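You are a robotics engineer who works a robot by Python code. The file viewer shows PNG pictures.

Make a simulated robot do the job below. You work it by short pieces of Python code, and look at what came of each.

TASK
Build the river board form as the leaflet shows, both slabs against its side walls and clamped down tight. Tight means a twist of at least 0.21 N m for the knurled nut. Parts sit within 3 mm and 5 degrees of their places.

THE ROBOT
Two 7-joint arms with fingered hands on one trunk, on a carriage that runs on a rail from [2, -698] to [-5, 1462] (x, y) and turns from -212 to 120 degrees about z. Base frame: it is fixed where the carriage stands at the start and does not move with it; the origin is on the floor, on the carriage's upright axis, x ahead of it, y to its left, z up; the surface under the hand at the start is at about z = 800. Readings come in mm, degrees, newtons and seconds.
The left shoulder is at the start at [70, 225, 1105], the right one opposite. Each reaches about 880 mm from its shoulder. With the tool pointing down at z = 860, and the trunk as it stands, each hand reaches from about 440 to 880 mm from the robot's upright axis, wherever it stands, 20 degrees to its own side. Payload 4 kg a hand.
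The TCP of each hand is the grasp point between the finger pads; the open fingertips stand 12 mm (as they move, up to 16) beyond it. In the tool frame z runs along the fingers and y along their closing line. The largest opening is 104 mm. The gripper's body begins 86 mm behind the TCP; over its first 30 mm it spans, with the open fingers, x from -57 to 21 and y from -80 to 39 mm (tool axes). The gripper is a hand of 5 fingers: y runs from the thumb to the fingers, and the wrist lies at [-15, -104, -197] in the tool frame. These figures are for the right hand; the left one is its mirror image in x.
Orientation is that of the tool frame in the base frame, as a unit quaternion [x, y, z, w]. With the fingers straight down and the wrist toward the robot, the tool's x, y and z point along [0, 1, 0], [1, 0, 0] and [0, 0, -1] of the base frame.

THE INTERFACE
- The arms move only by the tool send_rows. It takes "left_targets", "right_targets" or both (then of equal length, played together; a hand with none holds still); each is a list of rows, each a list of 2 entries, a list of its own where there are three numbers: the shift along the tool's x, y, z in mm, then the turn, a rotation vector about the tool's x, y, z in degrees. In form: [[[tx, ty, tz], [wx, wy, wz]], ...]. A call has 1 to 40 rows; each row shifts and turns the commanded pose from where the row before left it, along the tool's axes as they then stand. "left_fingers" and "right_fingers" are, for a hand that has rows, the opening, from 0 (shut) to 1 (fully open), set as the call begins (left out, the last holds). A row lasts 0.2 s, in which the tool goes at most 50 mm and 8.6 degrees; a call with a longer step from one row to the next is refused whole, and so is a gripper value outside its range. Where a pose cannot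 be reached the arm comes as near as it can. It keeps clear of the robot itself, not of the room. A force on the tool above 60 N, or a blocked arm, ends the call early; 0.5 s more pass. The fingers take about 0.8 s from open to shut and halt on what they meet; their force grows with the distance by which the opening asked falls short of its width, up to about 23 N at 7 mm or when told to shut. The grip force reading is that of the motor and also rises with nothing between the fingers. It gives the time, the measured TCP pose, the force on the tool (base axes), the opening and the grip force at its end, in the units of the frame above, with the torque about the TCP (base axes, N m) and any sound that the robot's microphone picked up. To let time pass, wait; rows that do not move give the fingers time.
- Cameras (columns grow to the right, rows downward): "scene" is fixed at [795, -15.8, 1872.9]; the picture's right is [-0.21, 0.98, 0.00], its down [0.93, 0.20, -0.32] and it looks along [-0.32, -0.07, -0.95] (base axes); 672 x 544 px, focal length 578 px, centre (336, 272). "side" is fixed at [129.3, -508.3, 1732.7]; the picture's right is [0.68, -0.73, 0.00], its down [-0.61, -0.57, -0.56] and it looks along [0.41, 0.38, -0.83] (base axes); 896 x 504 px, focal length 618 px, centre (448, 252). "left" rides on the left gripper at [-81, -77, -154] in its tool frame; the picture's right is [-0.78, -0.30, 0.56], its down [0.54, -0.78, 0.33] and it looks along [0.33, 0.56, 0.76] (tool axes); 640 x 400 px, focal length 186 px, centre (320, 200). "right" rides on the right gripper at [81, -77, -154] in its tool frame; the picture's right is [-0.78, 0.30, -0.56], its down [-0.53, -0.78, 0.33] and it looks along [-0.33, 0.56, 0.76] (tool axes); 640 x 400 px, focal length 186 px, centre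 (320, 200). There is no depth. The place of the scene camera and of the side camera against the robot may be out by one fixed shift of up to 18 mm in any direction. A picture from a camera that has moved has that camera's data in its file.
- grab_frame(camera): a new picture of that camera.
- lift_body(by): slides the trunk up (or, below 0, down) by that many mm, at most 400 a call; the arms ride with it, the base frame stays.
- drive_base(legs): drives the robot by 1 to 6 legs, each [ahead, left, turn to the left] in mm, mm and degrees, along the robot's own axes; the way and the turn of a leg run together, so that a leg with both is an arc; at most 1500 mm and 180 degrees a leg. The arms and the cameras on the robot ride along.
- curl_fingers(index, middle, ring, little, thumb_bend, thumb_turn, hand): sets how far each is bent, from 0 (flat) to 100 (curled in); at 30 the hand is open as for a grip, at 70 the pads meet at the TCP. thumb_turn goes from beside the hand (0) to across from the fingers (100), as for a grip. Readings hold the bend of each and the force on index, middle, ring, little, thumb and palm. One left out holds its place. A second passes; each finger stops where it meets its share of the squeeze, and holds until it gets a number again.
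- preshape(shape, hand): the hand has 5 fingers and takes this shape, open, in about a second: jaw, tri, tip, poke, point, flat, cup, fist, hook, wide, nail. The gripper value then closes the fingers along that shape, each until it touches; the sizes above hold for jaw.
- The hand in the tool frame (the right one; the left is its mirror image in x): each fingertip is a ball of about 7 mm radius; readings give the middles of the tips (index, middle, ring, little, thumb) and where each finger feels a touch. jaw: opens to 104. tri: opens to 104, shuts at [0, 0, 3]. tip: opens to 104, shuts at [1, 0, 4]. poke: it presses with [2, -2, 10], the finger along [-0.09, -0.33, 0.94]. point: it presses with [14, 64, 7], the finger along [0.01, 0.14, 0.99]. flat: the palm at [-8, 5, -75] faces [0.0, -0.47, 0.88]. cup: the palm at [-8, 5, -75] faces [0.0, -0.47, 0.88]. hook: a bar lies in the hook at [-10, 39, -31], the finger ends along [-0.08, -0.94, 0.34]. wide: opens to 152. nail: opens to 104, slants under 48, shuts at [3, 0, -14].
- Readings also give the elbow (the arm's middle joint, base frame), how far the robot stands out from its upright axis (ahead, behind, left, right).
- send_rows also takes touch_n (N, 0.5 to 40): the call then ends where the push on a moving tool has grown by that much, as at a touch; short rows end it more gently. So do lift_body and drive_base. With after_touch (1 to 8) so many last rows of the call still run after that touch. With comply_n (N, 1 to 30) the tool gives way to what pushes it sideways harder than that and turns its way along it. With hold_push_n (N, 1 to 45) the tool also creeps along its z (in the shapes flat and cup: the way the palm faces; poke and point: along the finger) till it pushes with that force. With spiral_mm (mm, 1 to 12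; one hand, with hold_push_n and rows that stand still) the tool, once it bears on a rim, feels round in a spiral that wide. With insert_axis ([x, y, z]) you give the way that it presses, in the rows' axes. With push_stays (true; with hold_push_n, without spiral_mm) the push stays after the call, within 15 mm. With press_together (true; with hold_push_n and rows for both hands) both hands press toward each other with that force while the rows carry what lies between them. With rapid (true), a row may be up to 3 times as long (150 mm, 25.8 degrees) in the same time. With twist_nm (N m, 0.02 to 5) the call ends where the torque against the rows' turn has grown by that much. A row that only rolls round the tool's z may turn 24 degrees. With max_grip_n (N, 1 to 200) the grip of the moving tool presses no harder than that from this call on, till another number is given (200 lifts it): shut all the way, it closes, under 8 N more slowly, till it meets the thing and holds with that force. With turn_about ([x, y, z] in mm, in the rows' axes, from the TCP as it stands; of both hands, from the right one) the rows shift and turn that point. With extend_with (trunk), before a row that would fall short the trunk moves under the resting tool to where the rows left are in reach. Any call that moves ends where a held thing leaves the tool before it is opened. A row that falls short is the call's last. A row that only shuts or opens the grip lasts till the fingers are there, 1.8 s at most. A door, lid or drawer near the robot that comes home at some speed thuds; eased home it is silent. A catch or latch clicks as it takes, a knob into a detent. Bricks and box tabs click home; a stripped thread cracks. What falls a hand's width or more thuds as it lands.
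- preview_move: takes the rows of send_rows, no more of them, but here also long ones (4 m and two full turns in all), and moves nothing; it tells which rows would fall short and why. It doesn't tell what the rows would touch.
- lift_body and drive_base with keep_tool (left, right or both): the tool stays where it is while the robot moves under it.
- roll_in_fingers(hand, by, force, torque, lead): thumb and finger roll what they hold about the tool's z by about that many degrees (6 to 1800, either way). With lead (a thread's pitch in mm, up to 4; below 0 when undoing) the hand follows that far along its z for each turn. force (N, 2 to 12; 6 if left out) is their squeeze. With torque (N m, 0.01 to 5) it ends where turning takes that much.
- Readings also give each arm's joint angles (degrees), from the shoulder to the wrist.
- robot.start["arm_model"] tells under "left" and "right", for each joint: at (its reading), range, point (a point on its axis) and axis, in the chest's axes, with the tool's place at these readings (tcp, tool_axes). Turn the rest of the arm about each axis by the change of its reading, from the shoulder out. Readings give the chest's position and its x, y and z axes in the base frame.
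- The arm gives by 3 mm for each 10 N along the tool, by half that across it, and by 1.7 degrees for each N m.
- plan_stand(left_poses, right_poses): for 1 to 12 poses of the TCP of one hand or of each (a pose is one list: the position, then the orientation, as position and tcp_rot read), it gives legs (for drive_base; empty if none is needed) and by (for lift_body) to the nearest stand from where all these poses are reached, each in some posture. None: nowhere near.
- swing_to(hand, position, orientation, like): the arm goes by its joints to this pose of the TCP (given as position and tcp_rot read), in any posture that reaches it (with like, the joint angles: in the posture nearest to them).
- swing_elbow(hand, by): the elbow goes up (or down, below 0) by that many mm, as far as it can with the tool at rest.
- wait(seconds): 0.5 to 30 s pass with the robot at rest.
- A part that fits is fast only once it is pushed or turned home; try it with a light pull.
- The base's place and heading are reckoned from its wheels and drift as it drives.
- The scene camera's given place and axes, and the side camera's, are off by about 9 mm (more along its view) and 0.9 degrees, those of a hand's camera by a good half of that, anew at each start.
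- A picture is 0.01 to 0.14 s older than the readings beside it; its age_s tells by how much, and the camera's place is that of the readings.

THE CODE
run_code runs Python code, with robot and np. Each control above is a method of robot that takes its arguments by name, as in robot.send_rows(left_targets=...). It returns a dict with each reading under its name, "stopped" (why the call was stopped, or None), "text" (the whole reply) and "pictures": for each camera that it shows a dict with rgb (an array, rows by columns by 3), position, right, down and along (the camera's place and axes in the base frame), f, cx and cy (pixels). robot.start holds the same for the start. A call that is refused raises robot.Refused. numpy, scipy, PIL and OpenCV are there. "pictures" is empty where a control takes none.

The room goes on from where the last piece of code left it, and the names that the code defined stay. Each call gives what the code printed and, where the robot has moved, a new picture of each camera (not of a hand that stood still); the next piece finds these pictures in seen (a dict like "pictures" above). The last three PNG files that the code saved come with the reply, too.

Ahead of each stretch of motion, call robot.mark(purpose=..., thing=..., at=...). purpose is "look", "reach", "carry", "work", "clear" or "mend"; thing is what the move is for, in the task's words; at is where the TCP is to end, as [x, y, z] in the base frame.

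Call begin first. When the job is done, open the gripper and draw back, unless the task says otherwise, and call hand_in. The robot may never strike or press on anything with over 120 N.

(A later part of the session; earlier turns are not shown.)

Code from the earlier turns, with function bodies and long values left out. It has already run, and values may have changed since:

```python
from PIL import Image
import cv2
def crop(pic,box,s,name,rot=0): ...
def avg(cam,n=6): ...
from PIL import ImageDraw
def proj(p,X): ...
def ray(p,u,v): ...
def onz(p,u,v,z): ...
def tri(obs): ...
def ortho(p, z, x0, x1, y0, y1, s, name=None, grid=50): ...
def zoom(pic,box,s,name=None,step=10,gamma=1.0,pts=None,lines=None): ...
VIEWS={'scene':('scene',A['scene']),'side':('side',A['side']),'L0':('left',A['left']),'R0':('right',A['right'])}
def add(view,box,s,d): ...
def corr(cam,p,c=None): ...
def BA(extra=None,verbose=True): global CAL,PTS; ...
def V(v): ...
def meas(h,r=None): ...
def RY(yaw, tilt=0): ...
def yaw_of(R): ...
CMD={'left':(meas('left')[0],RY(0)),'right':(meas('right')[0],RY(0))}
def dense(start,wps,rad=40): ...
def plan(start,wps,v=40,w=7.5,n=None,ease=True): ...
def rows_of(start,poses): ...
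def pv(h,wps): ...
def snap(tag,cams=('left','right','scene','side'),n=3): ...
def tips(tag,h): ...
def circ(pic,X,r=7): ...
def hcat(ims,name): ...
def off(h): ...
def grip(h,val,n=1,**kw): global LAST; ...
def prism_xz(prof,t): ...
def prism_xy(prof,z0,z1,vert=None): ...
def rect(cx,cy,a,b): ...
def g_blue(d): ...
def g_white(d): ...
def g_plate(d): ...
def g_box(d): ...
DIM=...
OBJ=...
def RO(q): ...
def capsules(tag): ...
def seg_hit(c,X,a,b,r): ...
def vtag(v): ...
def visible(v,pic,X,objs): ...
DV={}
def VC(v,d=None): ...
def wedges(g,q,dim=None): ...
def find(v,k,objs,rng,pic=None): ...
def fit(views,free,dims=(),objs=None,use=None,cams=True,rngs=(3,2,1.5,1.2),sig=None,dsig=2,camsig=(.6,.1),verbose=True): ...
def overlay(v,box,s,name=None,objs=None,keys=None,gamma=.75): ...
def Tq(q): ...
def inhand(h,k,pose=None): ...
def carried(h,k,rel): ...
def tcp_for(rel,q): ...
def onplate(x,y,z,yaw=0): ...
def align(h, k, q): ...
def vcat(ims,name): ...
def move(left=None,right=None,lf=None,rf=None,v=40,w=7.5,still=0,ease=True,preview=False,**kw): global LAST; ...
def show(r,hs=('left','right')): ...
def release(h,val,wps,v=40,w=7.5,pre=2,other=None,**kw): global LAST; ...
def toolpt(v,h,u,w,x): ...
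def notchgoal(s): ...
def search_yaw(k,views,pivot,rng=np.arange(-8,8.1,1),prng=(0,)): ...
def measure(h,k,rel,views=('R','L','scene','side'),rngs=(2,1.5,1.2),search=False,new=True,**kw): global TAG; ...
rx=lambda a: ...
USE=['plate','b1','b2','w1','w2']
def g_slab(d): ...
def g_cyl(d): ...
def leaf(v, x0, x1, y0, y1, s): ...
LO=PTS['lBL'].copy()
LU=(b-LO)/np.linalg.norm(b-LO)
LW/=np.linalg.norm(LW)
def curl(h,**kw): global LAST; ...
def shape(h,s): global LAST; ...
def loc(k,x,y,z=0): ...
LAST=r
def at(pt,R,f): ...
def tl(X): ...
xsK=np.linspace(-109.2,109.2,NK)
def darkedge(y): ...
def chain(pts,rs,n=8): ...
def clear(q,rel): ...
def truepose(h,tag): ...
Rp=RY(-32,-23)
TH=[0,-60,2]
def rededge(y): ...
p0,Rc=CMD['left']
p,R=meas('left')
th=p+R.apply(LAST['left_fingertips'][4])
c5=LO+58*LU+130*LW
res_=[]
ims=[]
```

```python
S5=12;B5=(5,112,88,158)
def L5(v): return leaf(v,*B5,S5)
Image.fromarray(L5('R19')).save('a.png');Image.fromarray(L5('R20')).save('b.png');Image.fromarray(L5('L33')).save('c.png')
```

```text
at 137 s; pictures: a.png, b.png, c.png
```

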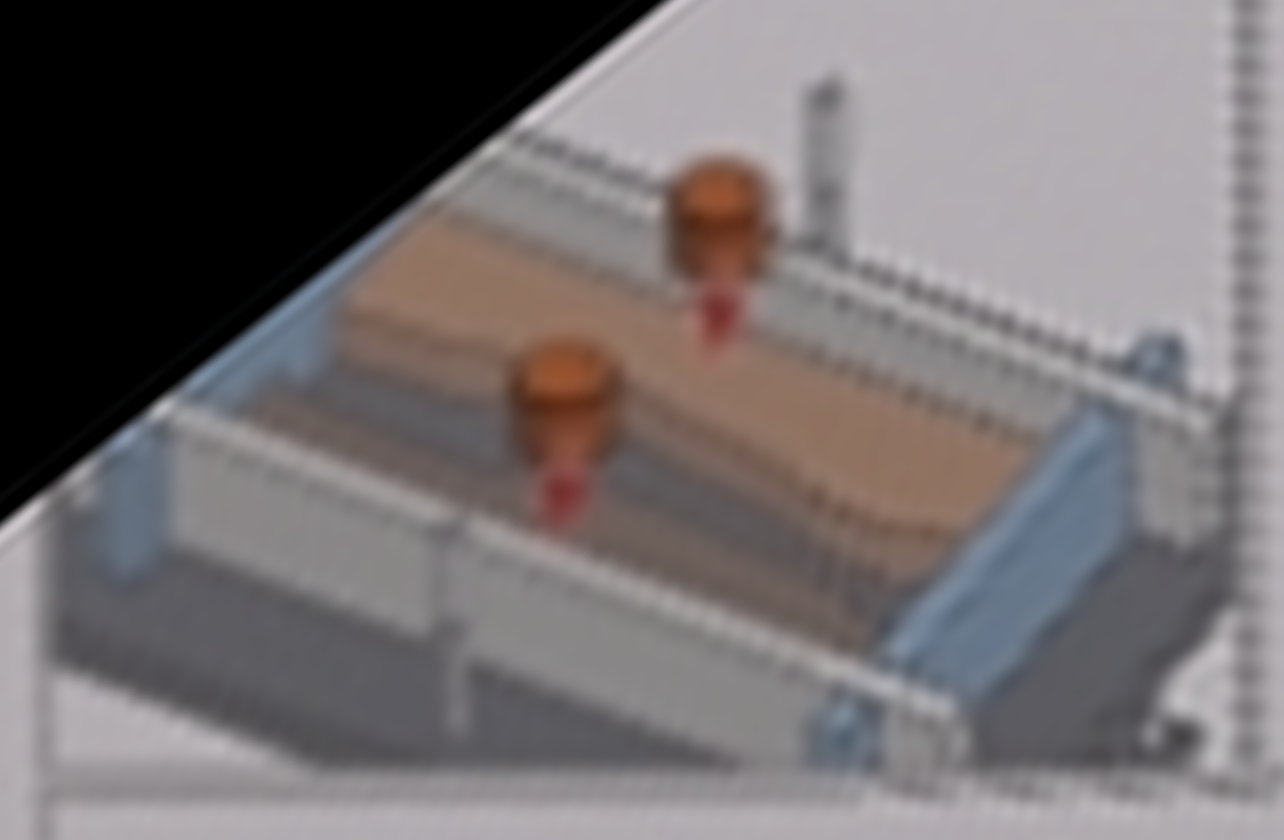

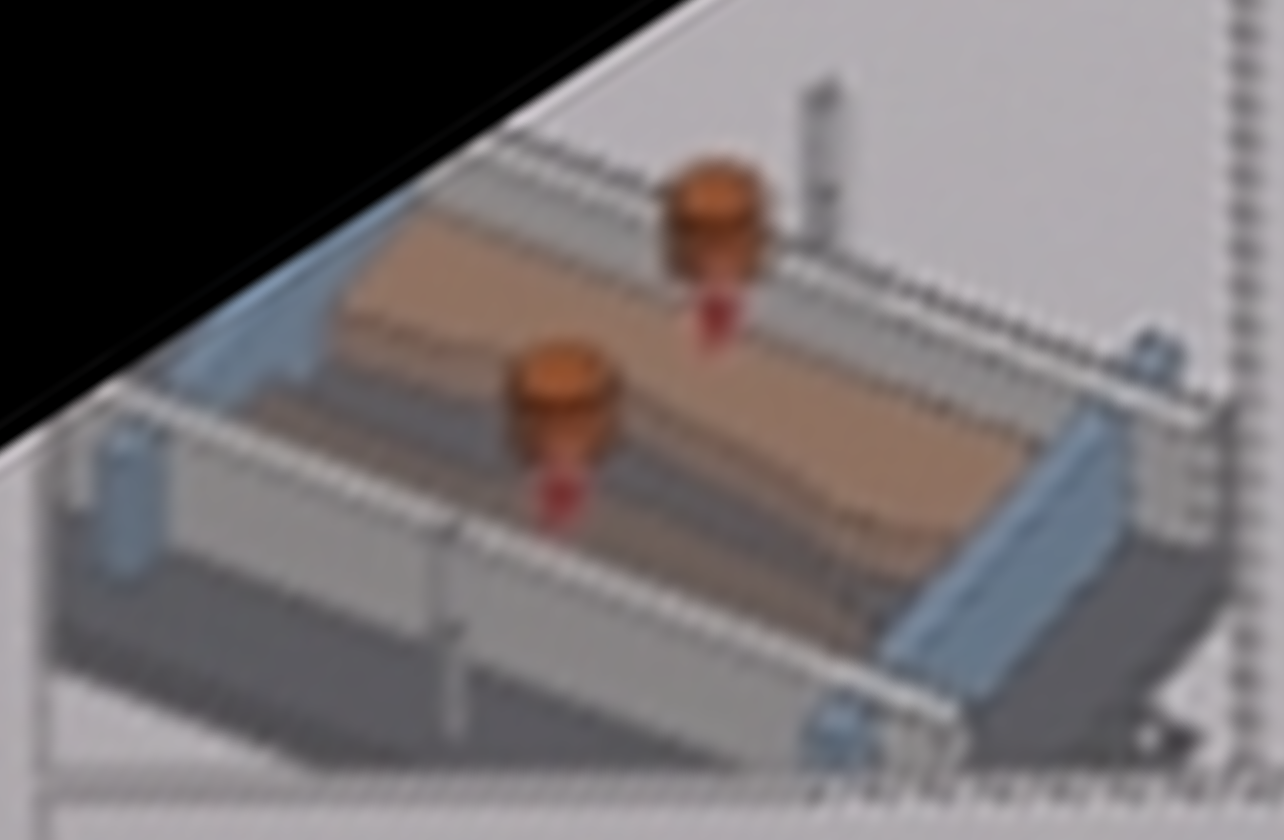

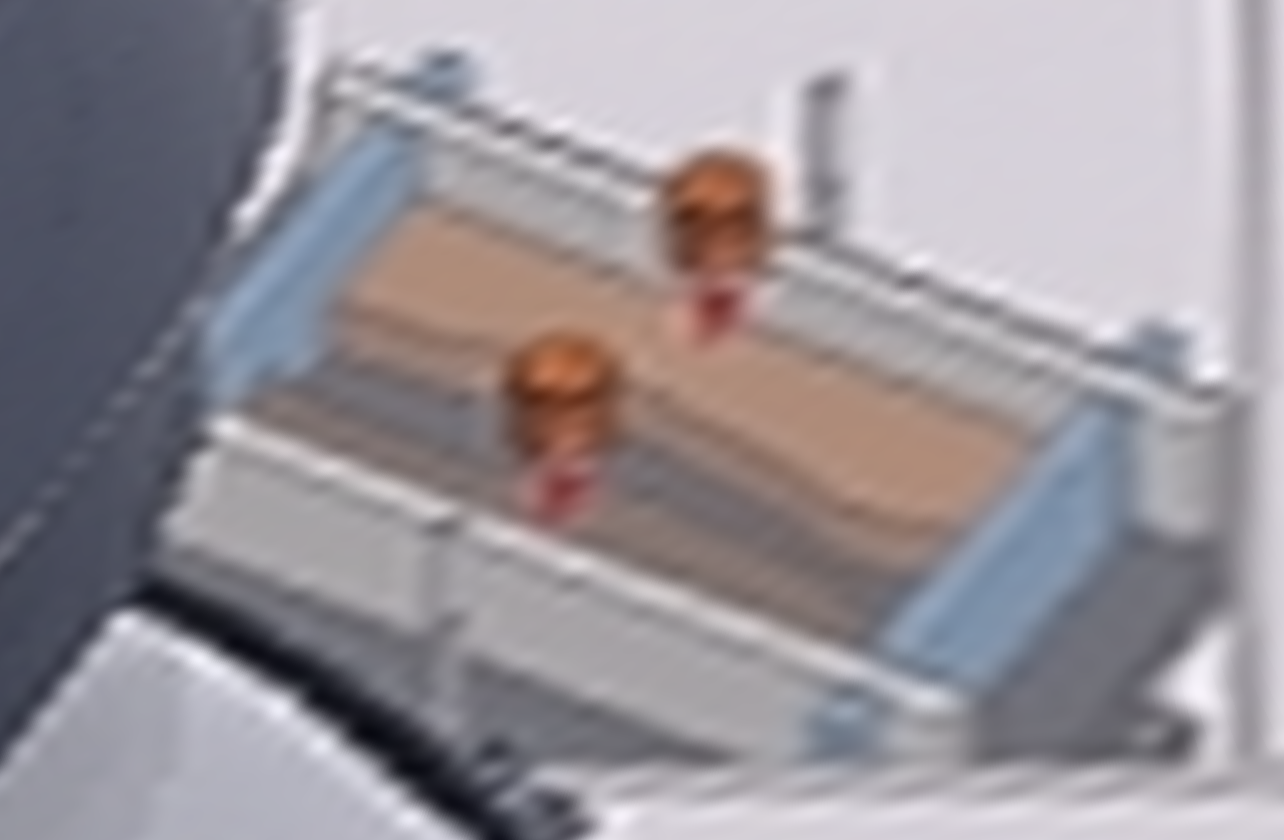

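```python
print({k:DIM[k] for k in DIM}); print({k:OBJ[k][0] for k in OBJ})
ref=L5('R20');msk0=(ref.sum(2)>60).astype(np.uint8)
def gray(a): 
    g=cv2.GaussianBlur(a.astype(np.float32).mean(2),(0,0),8);return g
acc=np.zeros(ref.shape);wsum=np.zeros(ref.shape[:2]);REG={}
def poly(P):
    m=np.zeros(ref.shape[:2],np.uint8);cv2.fillPoly(m,[np.array(P,np.int32)],1);return m
base=L5('L49')
MS={'R19':None,'R20':None,'R24':None,'R26':None,'L49':None,'L48':None,'L47':None,'L46':None,'L33':poly([(340,0),(1284,0),(1284,840),(640,840),(190,530),(220,330)])}
def valid(v):
    a=L5(v);m=cv2.erode((a.sum(2)>40).astype(np.uint8),np.ones((61,61)))
    if MS[v] is not None:m=m*MS[v]
    if v=='L46': m[680:]=0
    return a,m
r20,m20=valid('R20')
for v in MS:
    a,m=valid(v);Wm=np.eye(2,3,dtype=np.float32)
    if v!='R20':
        cc,Wm=cv2.findTransformECC(gray(a),gray(r20),Wm,cv2.MOTION_AFFINE,(3,100,1e-6),(m*m20).astype(np.uint8),1) if v in('L49','L48','L47') else (None,None)
        if Wm is None:
            # both masked: register on the common part
            from scipy.optimize import least_squares as lsq
            mm=cv2.erode(m*m20,np.ones((31,31)));yy,xx=np.nonzero(mm[::6,::6]);yy=yy*6.;xx=xx*6.;g0=gray(r20)[yy.astype(int),xx.astype(int)];ga=gray(a)
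            from scipy.ndimage import map_coordinates as mc
            def rr(p):
                u=xx+p[0]+p[2]*(xx-640)/500+p[3]*(yy-420)/500;w=yy+p[1]+p[4]*(xx-640)/500+p[5]*(yy-420)/500;g=mc(ga,[w,u],order=1);A=np.stack([g,np.ones_like(g)],1);return A@np.linalg.lstsq(A,g0,rcond=None)[0]-g0
            p=lsq(rr,np.zeros(6),diff_step=None,x_scale=1,method='trf',loss='soft_l1',f_scale=5,jac='3-point').x
            M=np.array([[1+p[2]/500,p[3]/500,p[0]-p[2]*1.28-p[3]*.84],[p[4]/500,1+p[5]/500,p[1]-p[4]*1.28-p[5]*.84]],np.float32)
        else: M=cv2.invertAffineTransform(Wm)
    else: M=Wm
    b=cv2.warpAffine(a,M,ref.shape[1::-1],flags=cv2.INTER_CUBIC|cv2.WARP_INVERSE_MAP).astype(float);mb=cv2.warpAffine(m,M,ref.shape[1::-1],flags=cv2.INTER_NEAREST|cv2.WARP_INVERSE_MAP)
    c=(mb*m20)>0
    for j in range(3): b[...,j]*=r20[c][:,j].mean()/b[c][:,j].mean()
    w=cv2.GaussianBlur(cv2.erode(mb,np.ones((21,21))).astype(np.float32),(0,0),5)*{'R19':3,'R20':3,'L33':1.5,'R24':1.2,'R26':1.2}.get(v,.6)
    acc+=b*w[...,None];wsum+=w;REG[v]=(b,mb);print(v,np.round(M@[640,420,1]-[640,420],1))
P5=acc/np.maximum(wsum,1e-3)[...,None]
P5s=np.clip((P5+1.5*(P5-cv2.GaussianBlur(P5,(0,0),9)))*1.25,0,255).astype(np.uint8);Image.fromarray(P5s).save('a.png')
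```

```text
{'blue': array([189.44,  12.02,  49.6 ,  71.04,  13.62,  22.92]), 'white': array([290.35,  12.22,  44.6 , 116.08,  12.49,  22.26]), 'plate': array([244.08, 310.16,  14.22, 116.  , 191.2 ,  13.2 ,   4.6 ]), 'bar': array([244.24,  28.32,  14.3 ]), 'red': array([218.35,  19.76,  44.24,  46.73,  51.62,  53.83,  50.73,  45.76,  43.8 ,  42.32,  38.52,  36.7 ,  40.56,  45.76,  48.75,  48.93,  51.25]), 'dark': array([218.38,  19.81,  46.  ,  40.56,  39.34,  39.85,  39.19,  39.95,  44.69,  50.69,  52.07,  50.1 ,  49.26,  48.5 ,  44.07,  38.4 ,  36.64]), 'pad': array([13.63, 23.43])}
{'plate': 'plate', 'b1': 'blue', 'b2': 'blue', 'w1': 'white', 'w2': 'white', 'bar': 'bar', 'red': 'red', 'dark': 'dark', 'p1': 'pad', 'p2': 'pad'}
R19 [0. 0.]
R20 [0. 0.]
R24 [0. 0.]
R26 [0. 0.]
L49 [ -3.1 -24. ]
L48 [ -1.  -12.3]
L47 [ -5.7 -16.5]
L46 [-0. -0.]
L33 [ 0. -0.]
at 137 s; pictures: a.png
```

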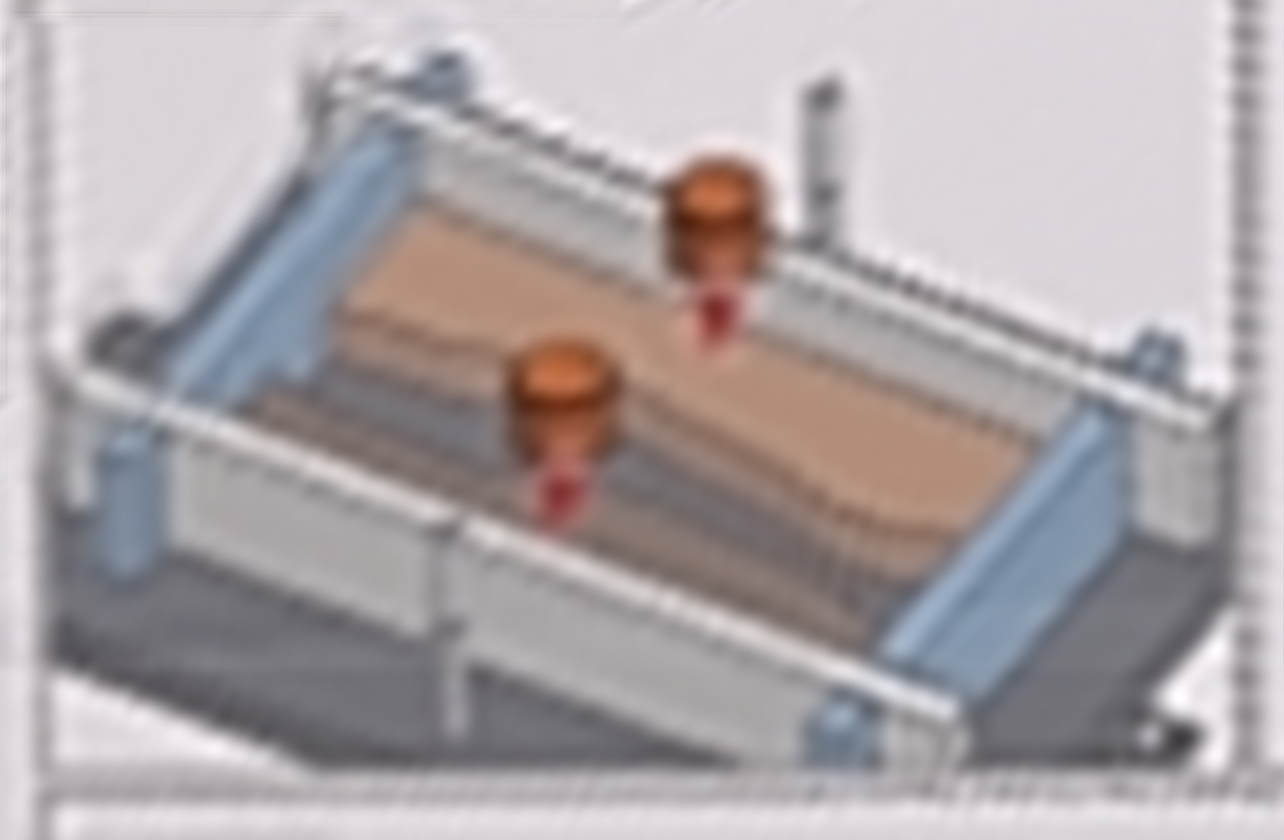

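```python
from scipy.optimize import least_squares
def pj(c,X):
    az,el,D,f,tx,ty,tz=c[:7];az,el=np.radians([az,el]);al=np.array([np.cos(az)*np.cos(el),np.sin(az)*np.cos(el),-np.sin(el)]);rt=np.array([np.sin(az),-np.cos(az),0]);dn=np.cross(al,rt)
    Y=np.atleast_2d(X)-np.array([tx,ty,tz]);d=Y@al+D
    return np.stack([c[7]+f*D*(Y@rt)/d,c[8]+f*D*c[9]*(Y@dn)/d],1)
PT=[((106,0,80),(822,90),1),((-106,0,80),(441,537),.5),((-106,0,0),(457,728),.5),((86,-116,45),(1158,350),.7),((-86,-116,45),(838,706),.7),((-86,116,45),(130,435),.7),((86,116,45),(443,68),.5),((-94.5,116,0),(123,578),.5),((65,109,20),(428,207),.5),((14,109,20),(338,315),.4)]
LN=[((-71,0,45),(0,1,0),[(130,400),(440,517),(665,600),(940,707)]),((71,0,45),(0,1,0),[(370,95),(640,200),(800,258),(1200,412)]),((65,0,20),(0,1,0),[(450,212),(640,290),(880,382),(1000,432)]),((-77,0,0),(0,1,0),[(190,555),(400,632),(500,665),(700,750)]),((-106,0,0),(0,0,1),[(443,570),(455,690)]),((106,0,0),(0,0,1),[(822,120),(819,220)])]
def rs(c):
    r=[((pj(c,X)[0]-u)*w) for X,u,w in PT]
    for p,d,us in LN:
        a,b=pj(c,[np.array(p)-50*np.array(d),np.array(p)+50*np.array(d)]);n=np.array([b[1]-a[1],a[0]-b[0]]);n/=np.linalg.norm(n);r.append((np.array(us)-a)@n*(1.5 if d[2] else 1))
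    r.append([(c[7]-642)/3,(c[8]-250)/60,(c[9]-1)*200,c[4]/100,c[5]/100,(c[6]-50)/100]);return np.concatenate(r)
s=least_squares(rs,[28,35,800,3.8,0,0,50,642,300,1],loss='soft_l1',f_scale=3);c5_=s.x;print(c5_,np.round(s.fun,1))
for u in [(562,378),(718,188)]:
    for fixY in (True,):
        q=least_squares(lambda x:pj(c5_,[x[0],0,x[1]])[0]-u,[0,80]).x;print(u,q)
q=least_squares(lambda x:np.concatenate([pj(c5_,[x[0],x[2],x[3]])[0]-(562,378),pj(c5_,[x[1],x[2],x[3]])[0]-(718,188)]),[-44,44,0,80]).x;print(q)
im=Image.fromarray(np.clip((REG['R19'][0]*REG['R19'][1][...,None]+REG['R20'][0]*(2-REG['R19'][1][...,None]))/2*1.3,0,255).astype(np.uint8));d=ImageDraw.Draw(im)
for k in ['b1','b2','w1','w2','red','dark']:
    for a,b in wedges(*OBJ[k]):
        if min(a[2],b[2])>830 or abs(a[2]-b[2])>10: d.line([tuple(x) for x in pj(c5_,np.array([a,b])-[485.2,-75.7,815.3])],fill=(0,255,0))
t=np.linspace(0,6.3,40)
for X,r_,zs in((106,4,(45,80)),(-106,4,(0,80)),(q[0],14,(q[3],q[3]-24)),(q[1],14,(q[3],q[3]-24))):
    for z in zs:d.line([tuple(x) for x in pj(c5_,np.stack([X+r_*np.cos(t),r_*np.sin(t),z+0*t],1))],fill=(0,255,255))
im.save('a.png')
```

```text
[  29.73   41.67 8808.33    3.53   21.28   10.55   76.68  642.57  255.67    1.  ] [  0.   -3.2   4.7  -7.4  -2.7   2.7 -10.9   3.3   4.7   4.1   1.    0.7  -3.9   8.9  -2.5  -3.1  -3.9  -2.6  -2.9  -3.9   5.4   2.9  -0.7   0.1  -5.8  -3.7
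  -6.5  -4.9  -1.2   3.9   4.2   8.1   3.3  -0.9  -6.3   0.6  11.5  -5.6  -0.2   3.5   0.2   0.1   1.    0.2   0.1   0.3]
(562, 378) [-43.    85.07]
(718, 188) [45.96 87.82]
[-357.3  -271.33 -180.37  410.67]
at 137 s; pictures: a.png
```

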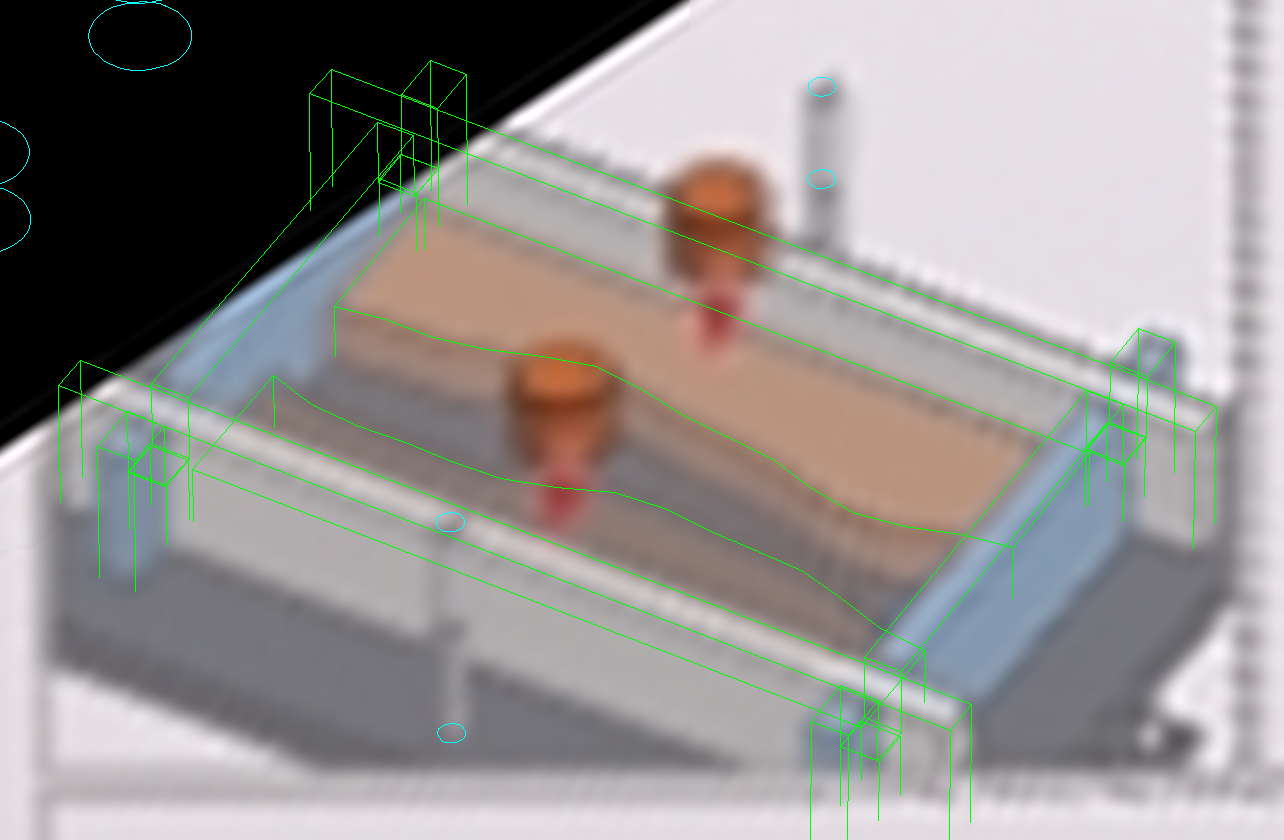

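```python
import time
SS=2  # px of the 12 px/mm picture per rendered px
def pj2(c,X):
    az,el,iD,f,u0,v0,asp,sh,ro=c[:9];az,el=np.radians([az,el]);al=np.array([np.cos(az)*np.cos(el),np.sin(az)*np.cos(el),-np.sin(el)]);rt=np.array([np.sin(az),-np.cos(az),0]);dn=np.cross(al,rt)
    Y=np.atleast_2d(X)-np.array([0,0,60.]);d=1+(Y@al)*iD/1000;a=f*(Y@rt)/d;b=f*asp*(Y@dn)/d
    return np.stack([u0+a+sh*b/100,v0+b+ro*a/100],1)
def boxf(x0,x1,y0,y1,z0,z1,l):
    return [([(x0,y0,z0),(x0,y1,z0),(x0,y1,z1),(x0,y0,z1)],l+'x'),([(x0,y0,z0),(x1,y0,z0),(x1,y0,z1),(x0,y0,z1)],l+'y'),([(x0,y0,z1),(x1,y0,z1),(x1,y1,z1),(x0,y1,z1)],l+'z')]
def cylf(x,y,r,z0,z1,l):
    t=np.linspace(0,2*np.pi,25);C=lambda z:np.stack([x+r*np.cos(t),y+r*np.sin(t),z+0*t],1);return [(np.vstack([C(z0),C(z1)]),l+'s',True),(C(z1),l+'t')]
def slabf(k,l):
    sg=-1 if k=='red' else 1;w=DIM[k][2:];Y=xsK*(-sg);X=-65*sg+sg*w;F=[]
    if k=='red':F.append(([(x,y,0) for x,y in zip(X,Y)]+[(x,y,20) for x,y in zip(X[::-1],Y[::-1])],l+'s'))
    F.append(([(x,y,20) for x,y in zip(X,Y)]+[(-65*sg,Y[-1],20),(-65*sg,Y[0],20)],l+'t'));return F
def scene5(c):
    F=boxf(-122,122,-155,155,-14,0,'p')+cylf(106,0,4,0,80,'s')+boxf(77,95,110,122,0,45,'b')+boxf(77,95,-122,-110,0,45,'b')+boxf(65,77,-145,145,0,45,'w')+boxf(-65,65,110,122,0,45,'b')+slabf('red','r')+slabf('dark','d')+boxf(-65,65,-122,-110,0,45,'b')+boxf(-77,-65,-145,145,0,45,'w')+boxf(-95,-77,110,122,0,45,'b')+boxf(-95,-77,-122,-110,0,45,'b')+cylf(-106,0,4,0,80,'n')
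    return F+cylf(c[9],0,14,c[11]-24,c[11],'o')+cylf(c[10],0,14,c[12]-24,c[12],'o')
LAB=['bg','edge']+sorted({f[1] for f in scene5(np.zeros(13))})
def render(c):
    im=np.zeros((840*2,1284*2),np.uint8)
    for f in scene5(c):
        uv=np.round(pj2(c,np.array(f[0],float))*2*16).astype(np.int32)
        if len(f)>2: uv=cv2.convexHull(uv)[:,0]
        cv2.fillPoly(im,[uv],LAB.index(f[1]),shift=4);cv2.polylines(im,[uv],True,1,5,shift=4)
    return np.stack([cv2.GaussianBlur(cv2.resize((im==i).astype(np.float32),(214,140),interpolation=cv2.INTER_AREA),(0,0),1.3) for i in range(len(LAB))],-1)
def fit5(v,c0):
    a,m=valid(v);m=m.copy();m[745:]=0;m[:,:70]=0;m[:,1215:]=0;m[270:375,675:755]=0;m[455:545,520:600]=0;m[690:,1120:]=0;m[290:380,70:180]=0
    a=cv2.resize(a.astype(np.float32),(214,140),interpolation=cv2.INTER_AREA);m=cv2.resize(m,(214,140),interpolation=cv2.INTER_NEAREST)>0
    def rr(c):
        A=render(c)[m].astype(float);K=np.linalg.solve(A.T@A+1e-3*np.eye(len(LAB)),A.T@a[m]);return np.concatenate([(A@K-a[m]).ravel(),[(c[6]-1)*3000,c[7]*60,c[8]*60]])
    c=np.array(c0,float);st=np.array([.15,.15,.05,.01,1,1,.004,.3,.3,.4,.4,.4,.4])
    for it in range(7):
        r0=rr(c);J=np.stack([(rr(c+st*e)-rr(c-st*e))/2 for e in np.eye(13)],1);w=1/np.sqrt(1+(r0/10)**2);w[-3:]=1;c=c-st*np.linalg.lstsq(J*w[:,None],r0*w,rcond=None)[0]
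    print(v,np.round(c,2),r0.std());return c
t0=time.time();u=pj(c5_,[0,0,60])[0]
c0=[29.7,41.7,.4,3.55,u[0],u[1],1,0,0,46,-43,87,86]
C5={v:fit5(v,c0) for v in('R20','R19')};print(time.time()-t0)
```

```text
R20 [ 29.76  41.96  -0.04   3.54 637.5  359.62   1.01   0.39   0.19  44.58 -42.76  87.26  87.66] 4.111418049897478
R19 [ 29.74  41.95  -0.05   3.55 639.07 357.49   1.     0.37   0.39  45.62 -42.36  86.25  87.08] 4.1448271490780515
37.149224519729614
at 137 s; pictures: none, as the robot has not moved
```

```python
PADF=np.array([529.6,-75.9]);PADN=np.array([442.3,-75.9])
p0,Rc=CMD['left']
w1_=[(p0+[-7,0,2],Rc,3),(p0+[-14,2,58],Rc,25),(np.array([512,230,915.]),RY(-48,-4),60),(np.array([508.1,318.3,852]),RY(-55))]
move(left=w1_,preview=True)
def prev(h,poses):
    rows=rows_of(CMD[h],[(np.array(p,float),R) for p,R in poses]);r=robot.preview_move(**{h+'_targets':rows});print(r['text'][:600])
prev('left',[([540,-85,915],Rc),([508,318,852],RY(-55)),([508,318,817],RY(-55)),([508,318,900],RY(-55)),([529.6,-76,900],RY(-90)),([529.6,-76,850],RY(-90)),([529.6,-76,900],RY(-90)),([737,251,860],RY(-60)),([737,251,817],RY(-60)),([737,251,900],RY(-60)),([442,-76,900],RY(-75)),([442,-76,850],RY(-75))])
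print(LAST['left_joint angles'],[j['range'] for j in robot.start['arm_model']['left']['joints']] if 'joints' in robot.start['arm_model']['left'] else robot.start['arm_model']['left'])
```

```text
14 every row is in reach
left fingertips at the last pose, as now bent (base frame): [[536.0, 268.0, 849.0], [552.0, 277.0, 848.0], [527.0, 340.0, 908.0], [536.0, 347.0, 913.0], [478.0, 368.0, 851.0]]
every row is in reach
left fingertips at the last pose, as now bent (base frame): [[449.0, -131.0, 846.0], [467.0, -129.0, 845.0], [466.0, -61.0, 905.0], [476.0, -57.0, 910.0], [429.0, -18.0, 848.0]]
[55.3, 19.6, -71.2, 108.7, 15.1, -64.0, 52.7] {'at': [100.06, 6.96, -57.99, 69.2, 53.96, -103.84, 50.05], 'range': [[-66.0, 170.0], [-23.0, 147.0], [-147.0, 147.0], [2.0, 144.0], [-164.0, 164.0], [-115.0, 115.0], [-172.0, 172.0]], 'point': [[70.0, 155.0, 0.0], [70.0, 225.0, 0.0], [169.7, 237.3, 17.7], [402.4, 249.3, 69.8], [457.0, 181.4, 127.2], [534.3, 19.6, 250.4], [567.4, 19.6, 206.5]], 'axis': [[0.0, -1.0, 0.0], [-0.1748, 0.0, 0.9846], [-0.9774, -0.1212, -0.1735], [0.2114, -0.5262, -0.8237], [-0.3551, 0.7438, -0.5663], [-0.6119, -0.6429, -0.4607], [-0.6013, -0.0003, 0.799]], 'slides': [False, False, False, False, False, False, False], 'tcp': [638.6, 4.6, 53.1], 'tool_axes': [[-0.0009, 1.0, -0.0003], [1.0, 0.0009, -0.0007], [-0.0007, -0.0003, -1.0]]}
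at 139 s; pictures: scene, side
```

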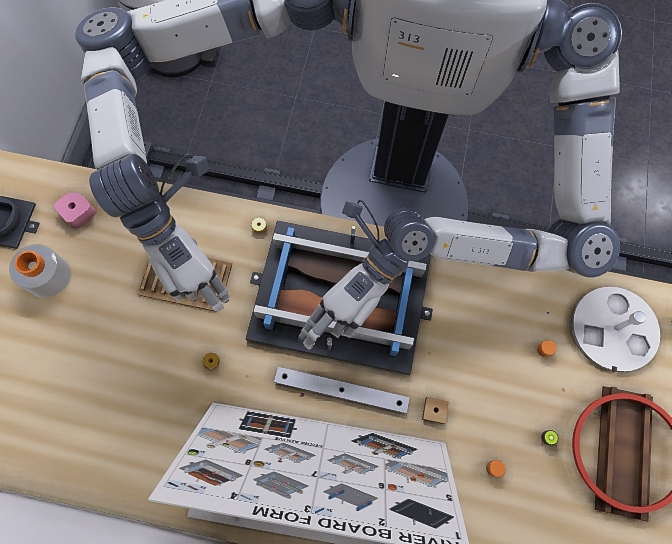

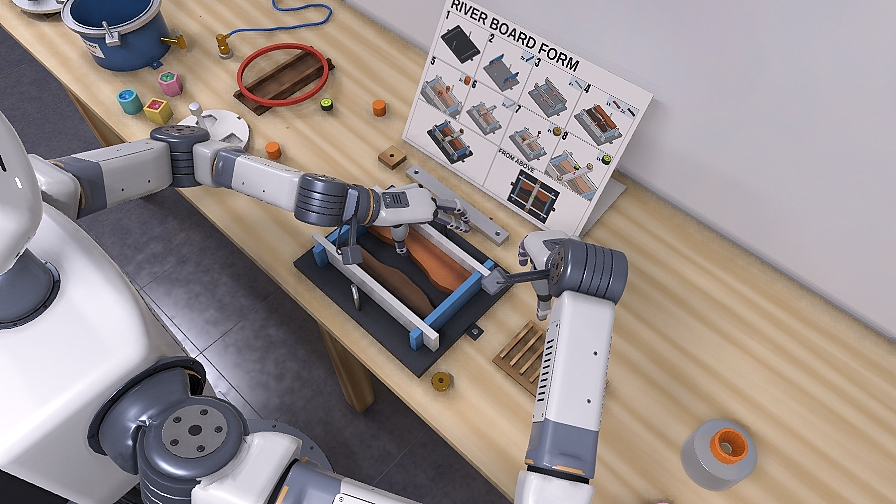

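```python
robot.mark(purpose='reach',thing='orange pad',at=[508,318,817])
move(left=w1_,v=34)
measure('left','p1',None,use=['p1'],views=('L','scene','side'),cams=False,sig={'p1':[5,5,5,.1,.1,.1]})
overlay('L'+str(TAG),(240,140,420,320),5,'a.png',keys=['p1'])
```

```text
t 142.7 stopped: 
left [509.  320.1 850.2] yaw -55.20 z [-0.33 -0.1 ] F [-0.6, 0.0, -0.3] T [0.01, 0.0, -0.01] w 100.8 ff [0.0, 0.0, 0.0, 0.0, 0.1, 0.1] | cmd-meas [-0.9 -1.8  1.8]
p1 [505.85 318.19 824.45  -0.    -0.     0.  ] +- [0.42 0.21 0.6  0.1  0.1  0.1 ]
{'L52/p1': (36, 0.1), 'side52/p1': (19, 0.14)}
at 143 s; pictures: scene, left, side, a.png
```

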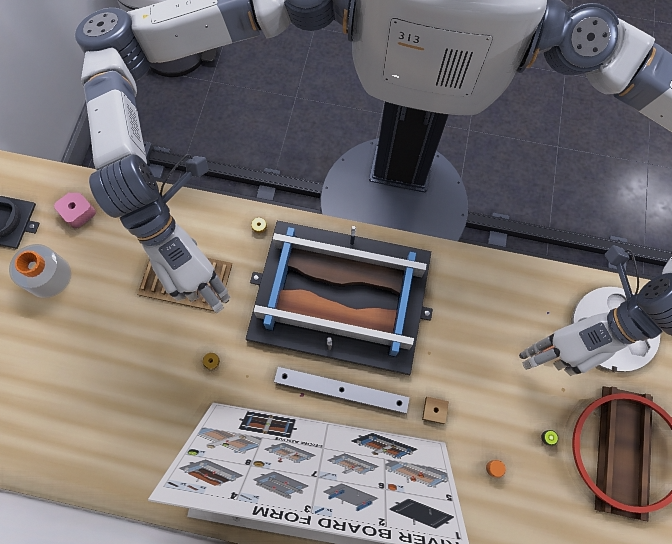

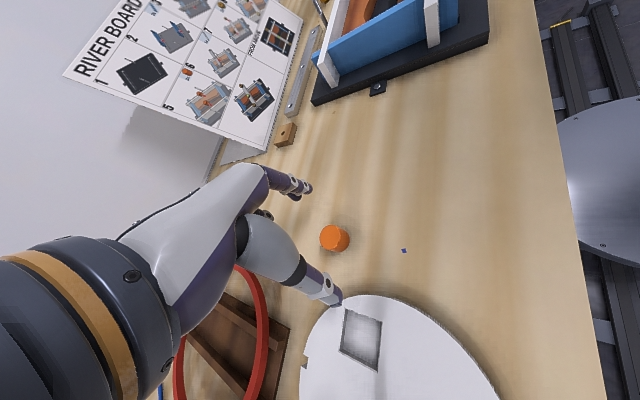

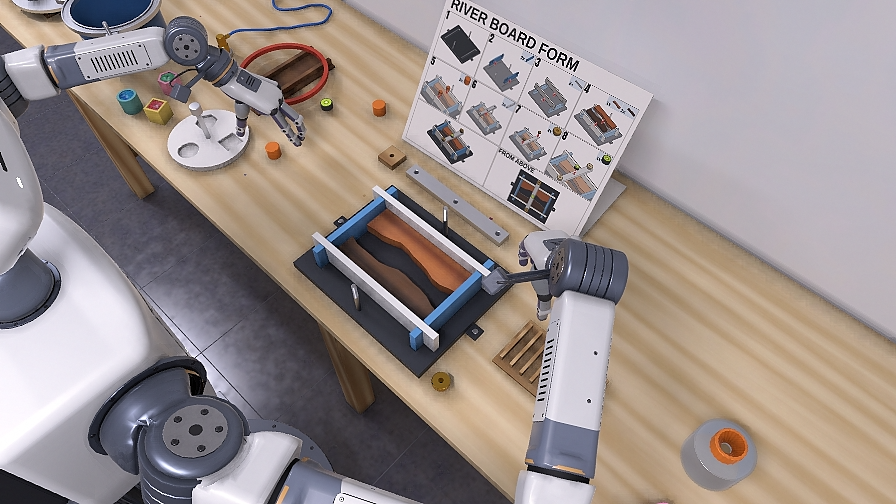

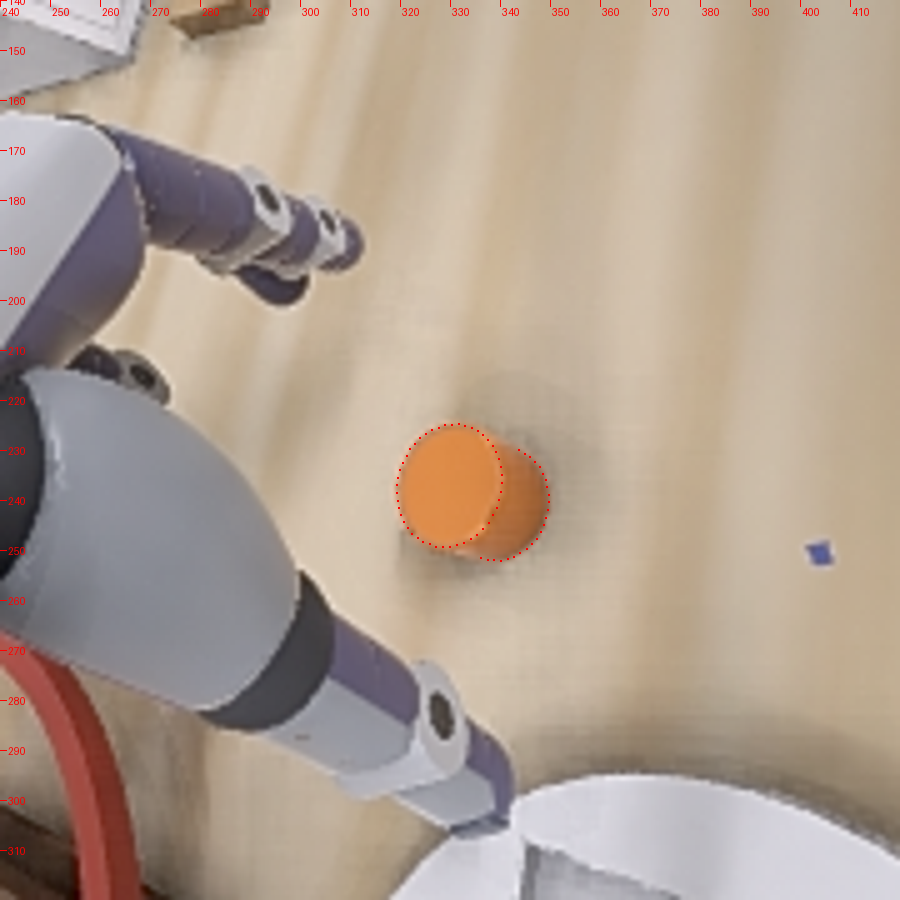

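```python
q=OBJ['p1'][1]
tgt=np.array([q[0]-.4,q[1]-.9,818.0])
move(left=[(tgt,CMD['left'][1])],lf=.44,v=10)
print(LAST['left_fingertips'])
measure('left','p1',None,use=['p1'],views=('L',),cams=False,sig={'p1':[5,5,.3,.1,.1,.1]})
rel=inhand('left','p1');print(rel[0])
if np.abs(rel[0][:2]).max()<2.5:
    grip('left',0,max_grip_n=8)
    measure('left','p1',None,use=['p1'],views=('L',),cams=False,sig={'p1':[5,5,.3,.1,.1,.1]})
    rel=inhand('left','p1');print(rel[0])
overlay('L'+str(TAG),(240,140,420,320),5,'a.png',keys=['p1'])
```

```text
t 144.4 stopped: 
left [509.6 318.2 817. ] yaw -55.09 z [-0.25  0.04] F [0.8, -0.1, -0.1] T [-0.02, 0.0, 0.03] w 42.3 ff [0.0, 0.0, 0.0, 0.0, 0.1, 0.0] | cmd-meas [-4.15 -0.91  1.  ]
[[-8.3, 27.6, 3.2], [9.5, 26.7, 2.6], [24.9, -6.7, -56.2], [36.2, -8.2, -63.1], [1.0, -28.0, 3.3]]
p1 [506.11 319.07 824.44   0.    -0.01   0.  ] +- [0.31 0.26 0.3  0.1  0.1  0.1 ]
{'L53/p1': (29, 0.18)}
[-2.39 -2.73 -7.43]
at 144 s; pictures: scene, left, side, a.png
```

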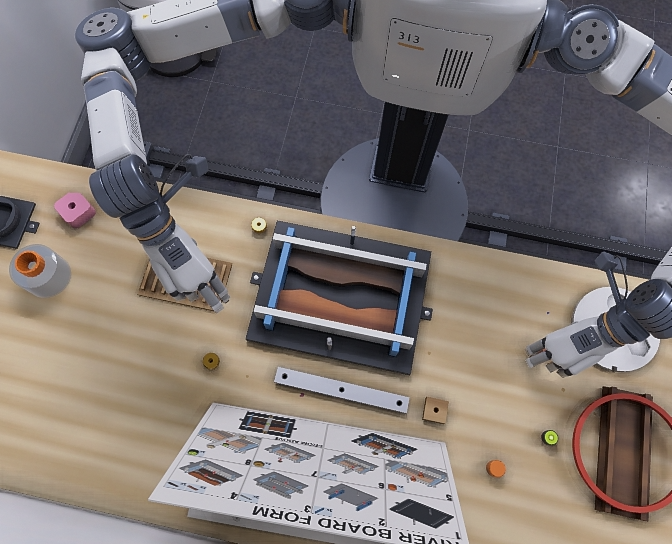

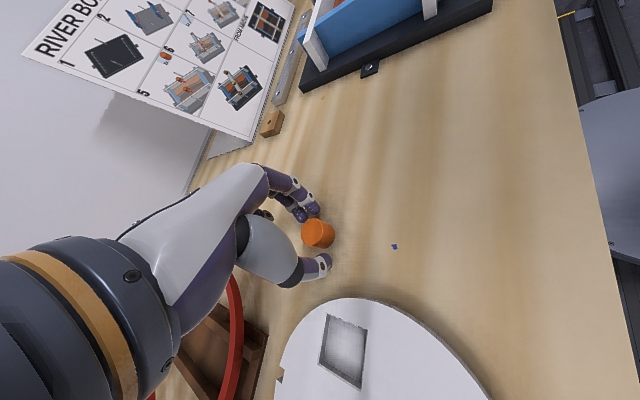

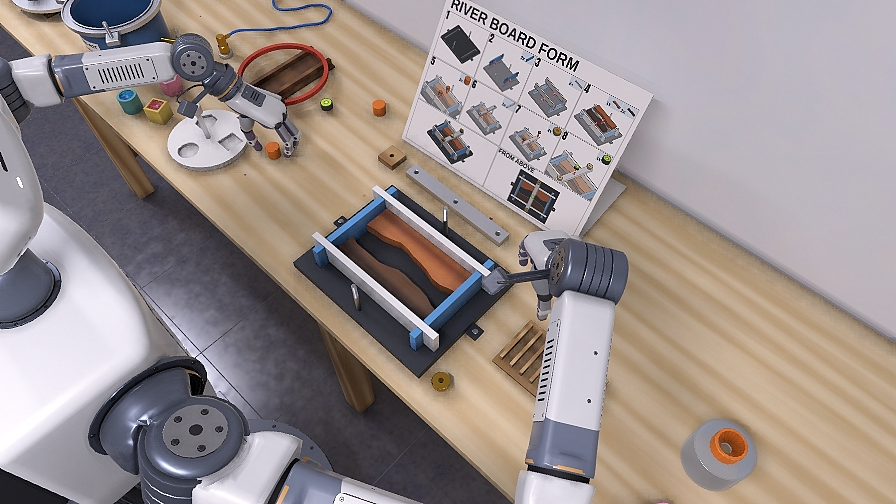

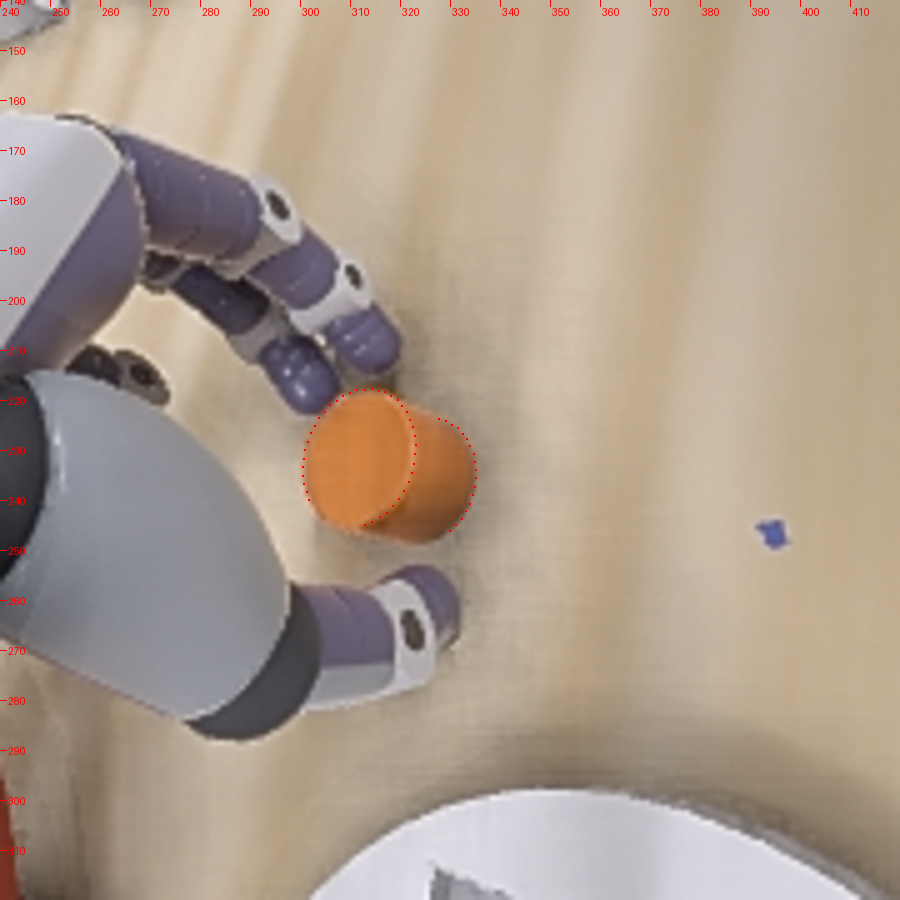

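```python
move(left=[(CMD['left'][0]+[-2.5,.6,0],CMD['left'][1])],lf=0,v=3,ease=False,still=4,max_grip_n=9)
print(LAST['left_fingertips'],LAST['left_touch'])
measure('left','p1',None,use=['p1'],views=('L',),cams=False,sig={'p1':[5,5,.3,.1,.1,.1]})
rel=inhand('left','p1');print(rel[0])
overlay('L'+str(TAG),(240,140,420,320),5,'a.png',keys=['p1'])
```

```text
t 145.9 stopped: 
left [505.9 319.  816.7] yaw -55.09 z [-0.25  0.04] F [-0.5, 0.9, 1.1] T [-0.01, -0.01, 0.02] w 20.6 ff [3.6, 1.8, 0.0, 0.0, 5.6, 0.1] | cmd-meas [-2.95 -1.11  1.3 ]
[[-9.1, 16.2, 4.0], [8.8, 16.2, 3.8], [24.0, -6.6, -56.4], [35.9, -8.4, -64.0], [0.6, -19.6, 3.6]] [[-7.4, 11.1, 3.9], [6.0, 11.5, 3.7], None, None, [-0.7, -15.2, 3.2]]
p1 [505.45 321.3  824.43   0.    -0.01   0.  ] +- [0.45 0.69 0.3  0.1  0.1  0.1 ]
{'L54/p1': (14, 0.28)}
[ 0.92 -2.17 -7.73]
at 146 s; pictures: scene, left, side, a.png
```

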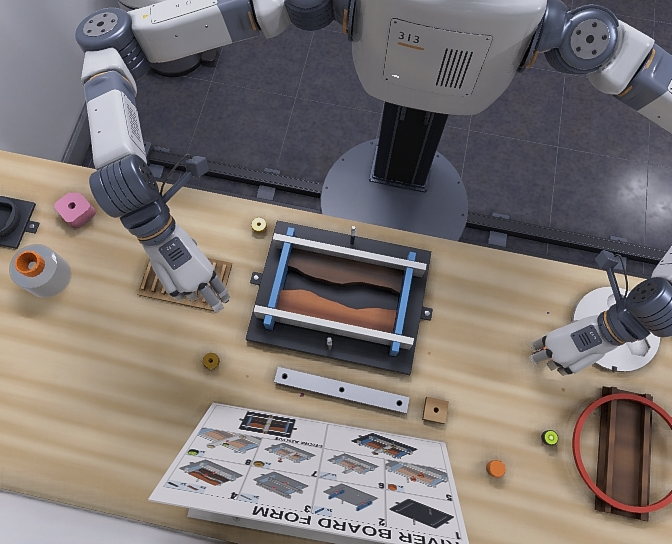

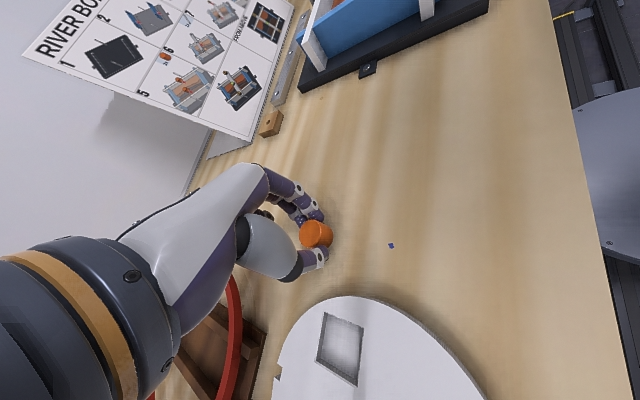

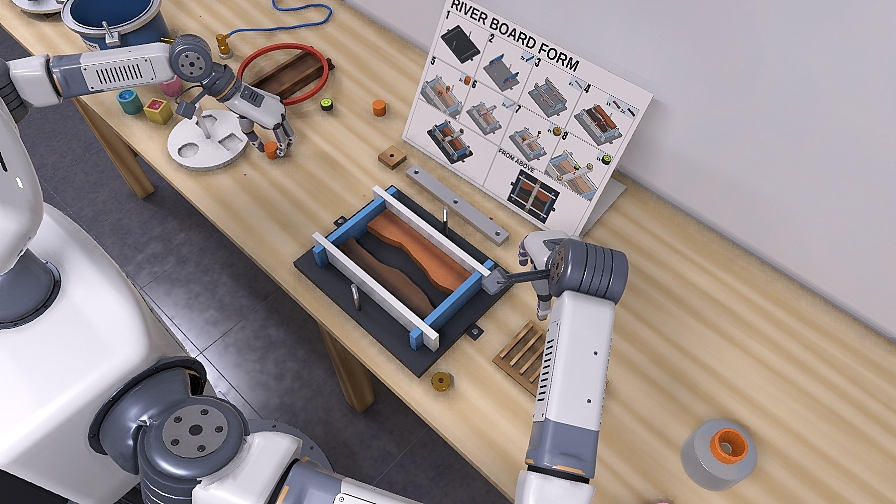

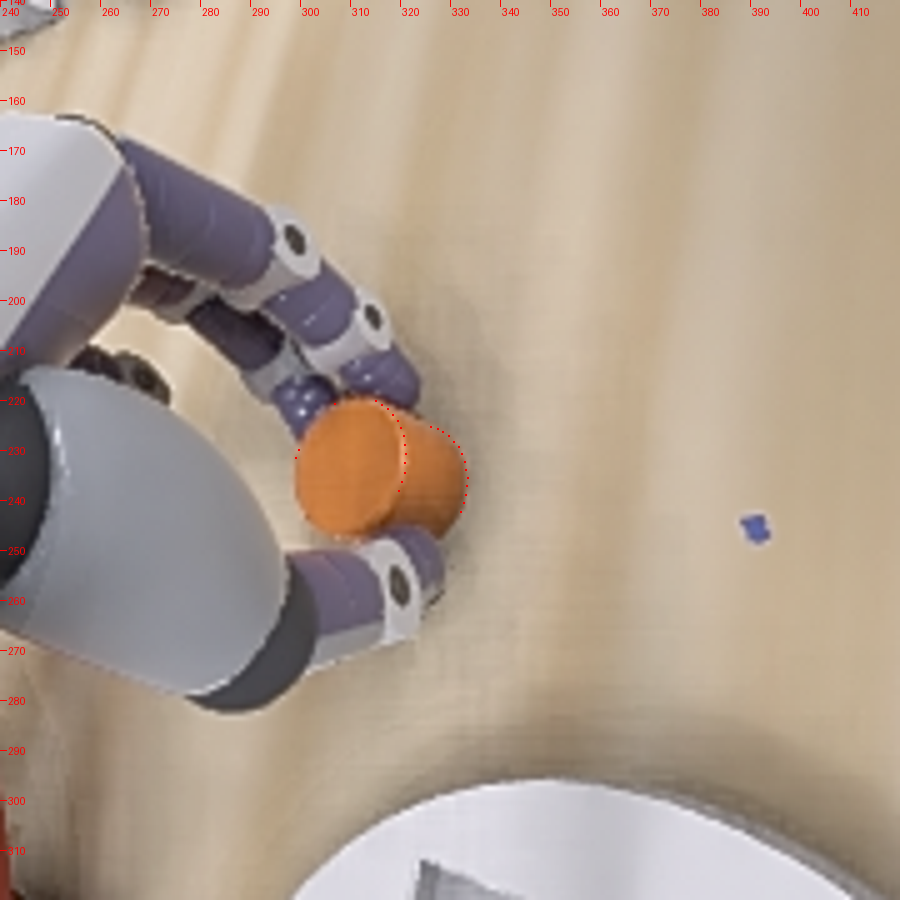

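```python
rel=(np.array([0,-1.3,-7.7]),rel[1])
p0,Rc=CMD['left']
robot.mark(purpose='carry',thing='orange pad',at=[529.6,-77,851])
Rq=RY(-90)
move(left=[(p0+[0,-8,88],Rc,45),(np.array([527,-70,905.]),Rq,25),(np.array([528,-77,876.]),Rq)],v=36)
measure('left','p1',rel,use=USE+['p1','red','dark'],sig={'p1':[5,5,5,2,2,.1]})
overlay('L'+str(TAG),(220,120,440,340),4.5,'a.png',keys=['p1','w1','w2','red','dark'])
```

```text
t 149.6 stopped: 
left [529.5 -75.2 874.9] yaw -90.11 z [-0.11 -0.34] F [-0.9, -0.9, -0.2] T [0.0, -0.02, 0.04] w 20.0 ff [5.4, 3.5, 0.1, 0.0, 8.1, 0.0] | cmd-meas [-1.5 -1.8  1.1]
p1 [527.56 -74.16 883.05   0.72  -1.72 -35.02] +- [0.42 0.45 0.67 1.59 1.45 0.1 ]
{'R55/plate': (297, 0.4), 'R55/b1': (113, 0.16), 'R55/b2': (144, 0.18), 'R55/w1': (75, 0.22), 'R55/w2': (162, 0.26), 'R55/p1': (8, 0.16), 'R55/red': (78, 0.14), 'R55/dark': (111, 0.3), 'L55/plate': (227, 0.24), 'L55/b1': (296, 0.14), 'L55/b2': (106, 0.19), 'L55/w1': (86, 0.16), 'L55/w2': (323, 0.07), 'L55/p1': (15, 0.35), 'L55/red': (154, 0.18), 'L55/dark': (205, 0.2), 'scene55/plate': (220, 0.28), 'scene55/b1': (17, 0.18), 'scene55/b2': (98, 0.08), 'scene55/w1': (127, 0.16), 'scene55/w2': (100, 0.1), 'scene55/red': (10, 0.04), 'scene55/dark': (54, 0.1), 'side55/plate': (284, 0.32), 'side55/b1': (85, 0.08), 'side55/b2': (83, 0.22), 'side55/w1': (58, 0.08), 'side55/w2': (197, 0.13), 'side55/p1': (13, 0.18), 'side55/red': (90, 0.11), 'side55/dark': (46, 0.08)}
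{'R55': array([-2.12,  0.99, -1.1 ,  0.19,  0.04,  0.  ]), 'L55': array([ 2.01, -3.02, -1.62, -0.01, -0.35,  0.14]), 'scene55': array([ 0.08, -0.21,  0.49,  0.03,  0.03, -0.05]), 'side55': array([-0.65,  0.12,  0.08,  0.01, -0.02, -0.08])}
at 150 s; pictures: scene, left, side, a.png
```

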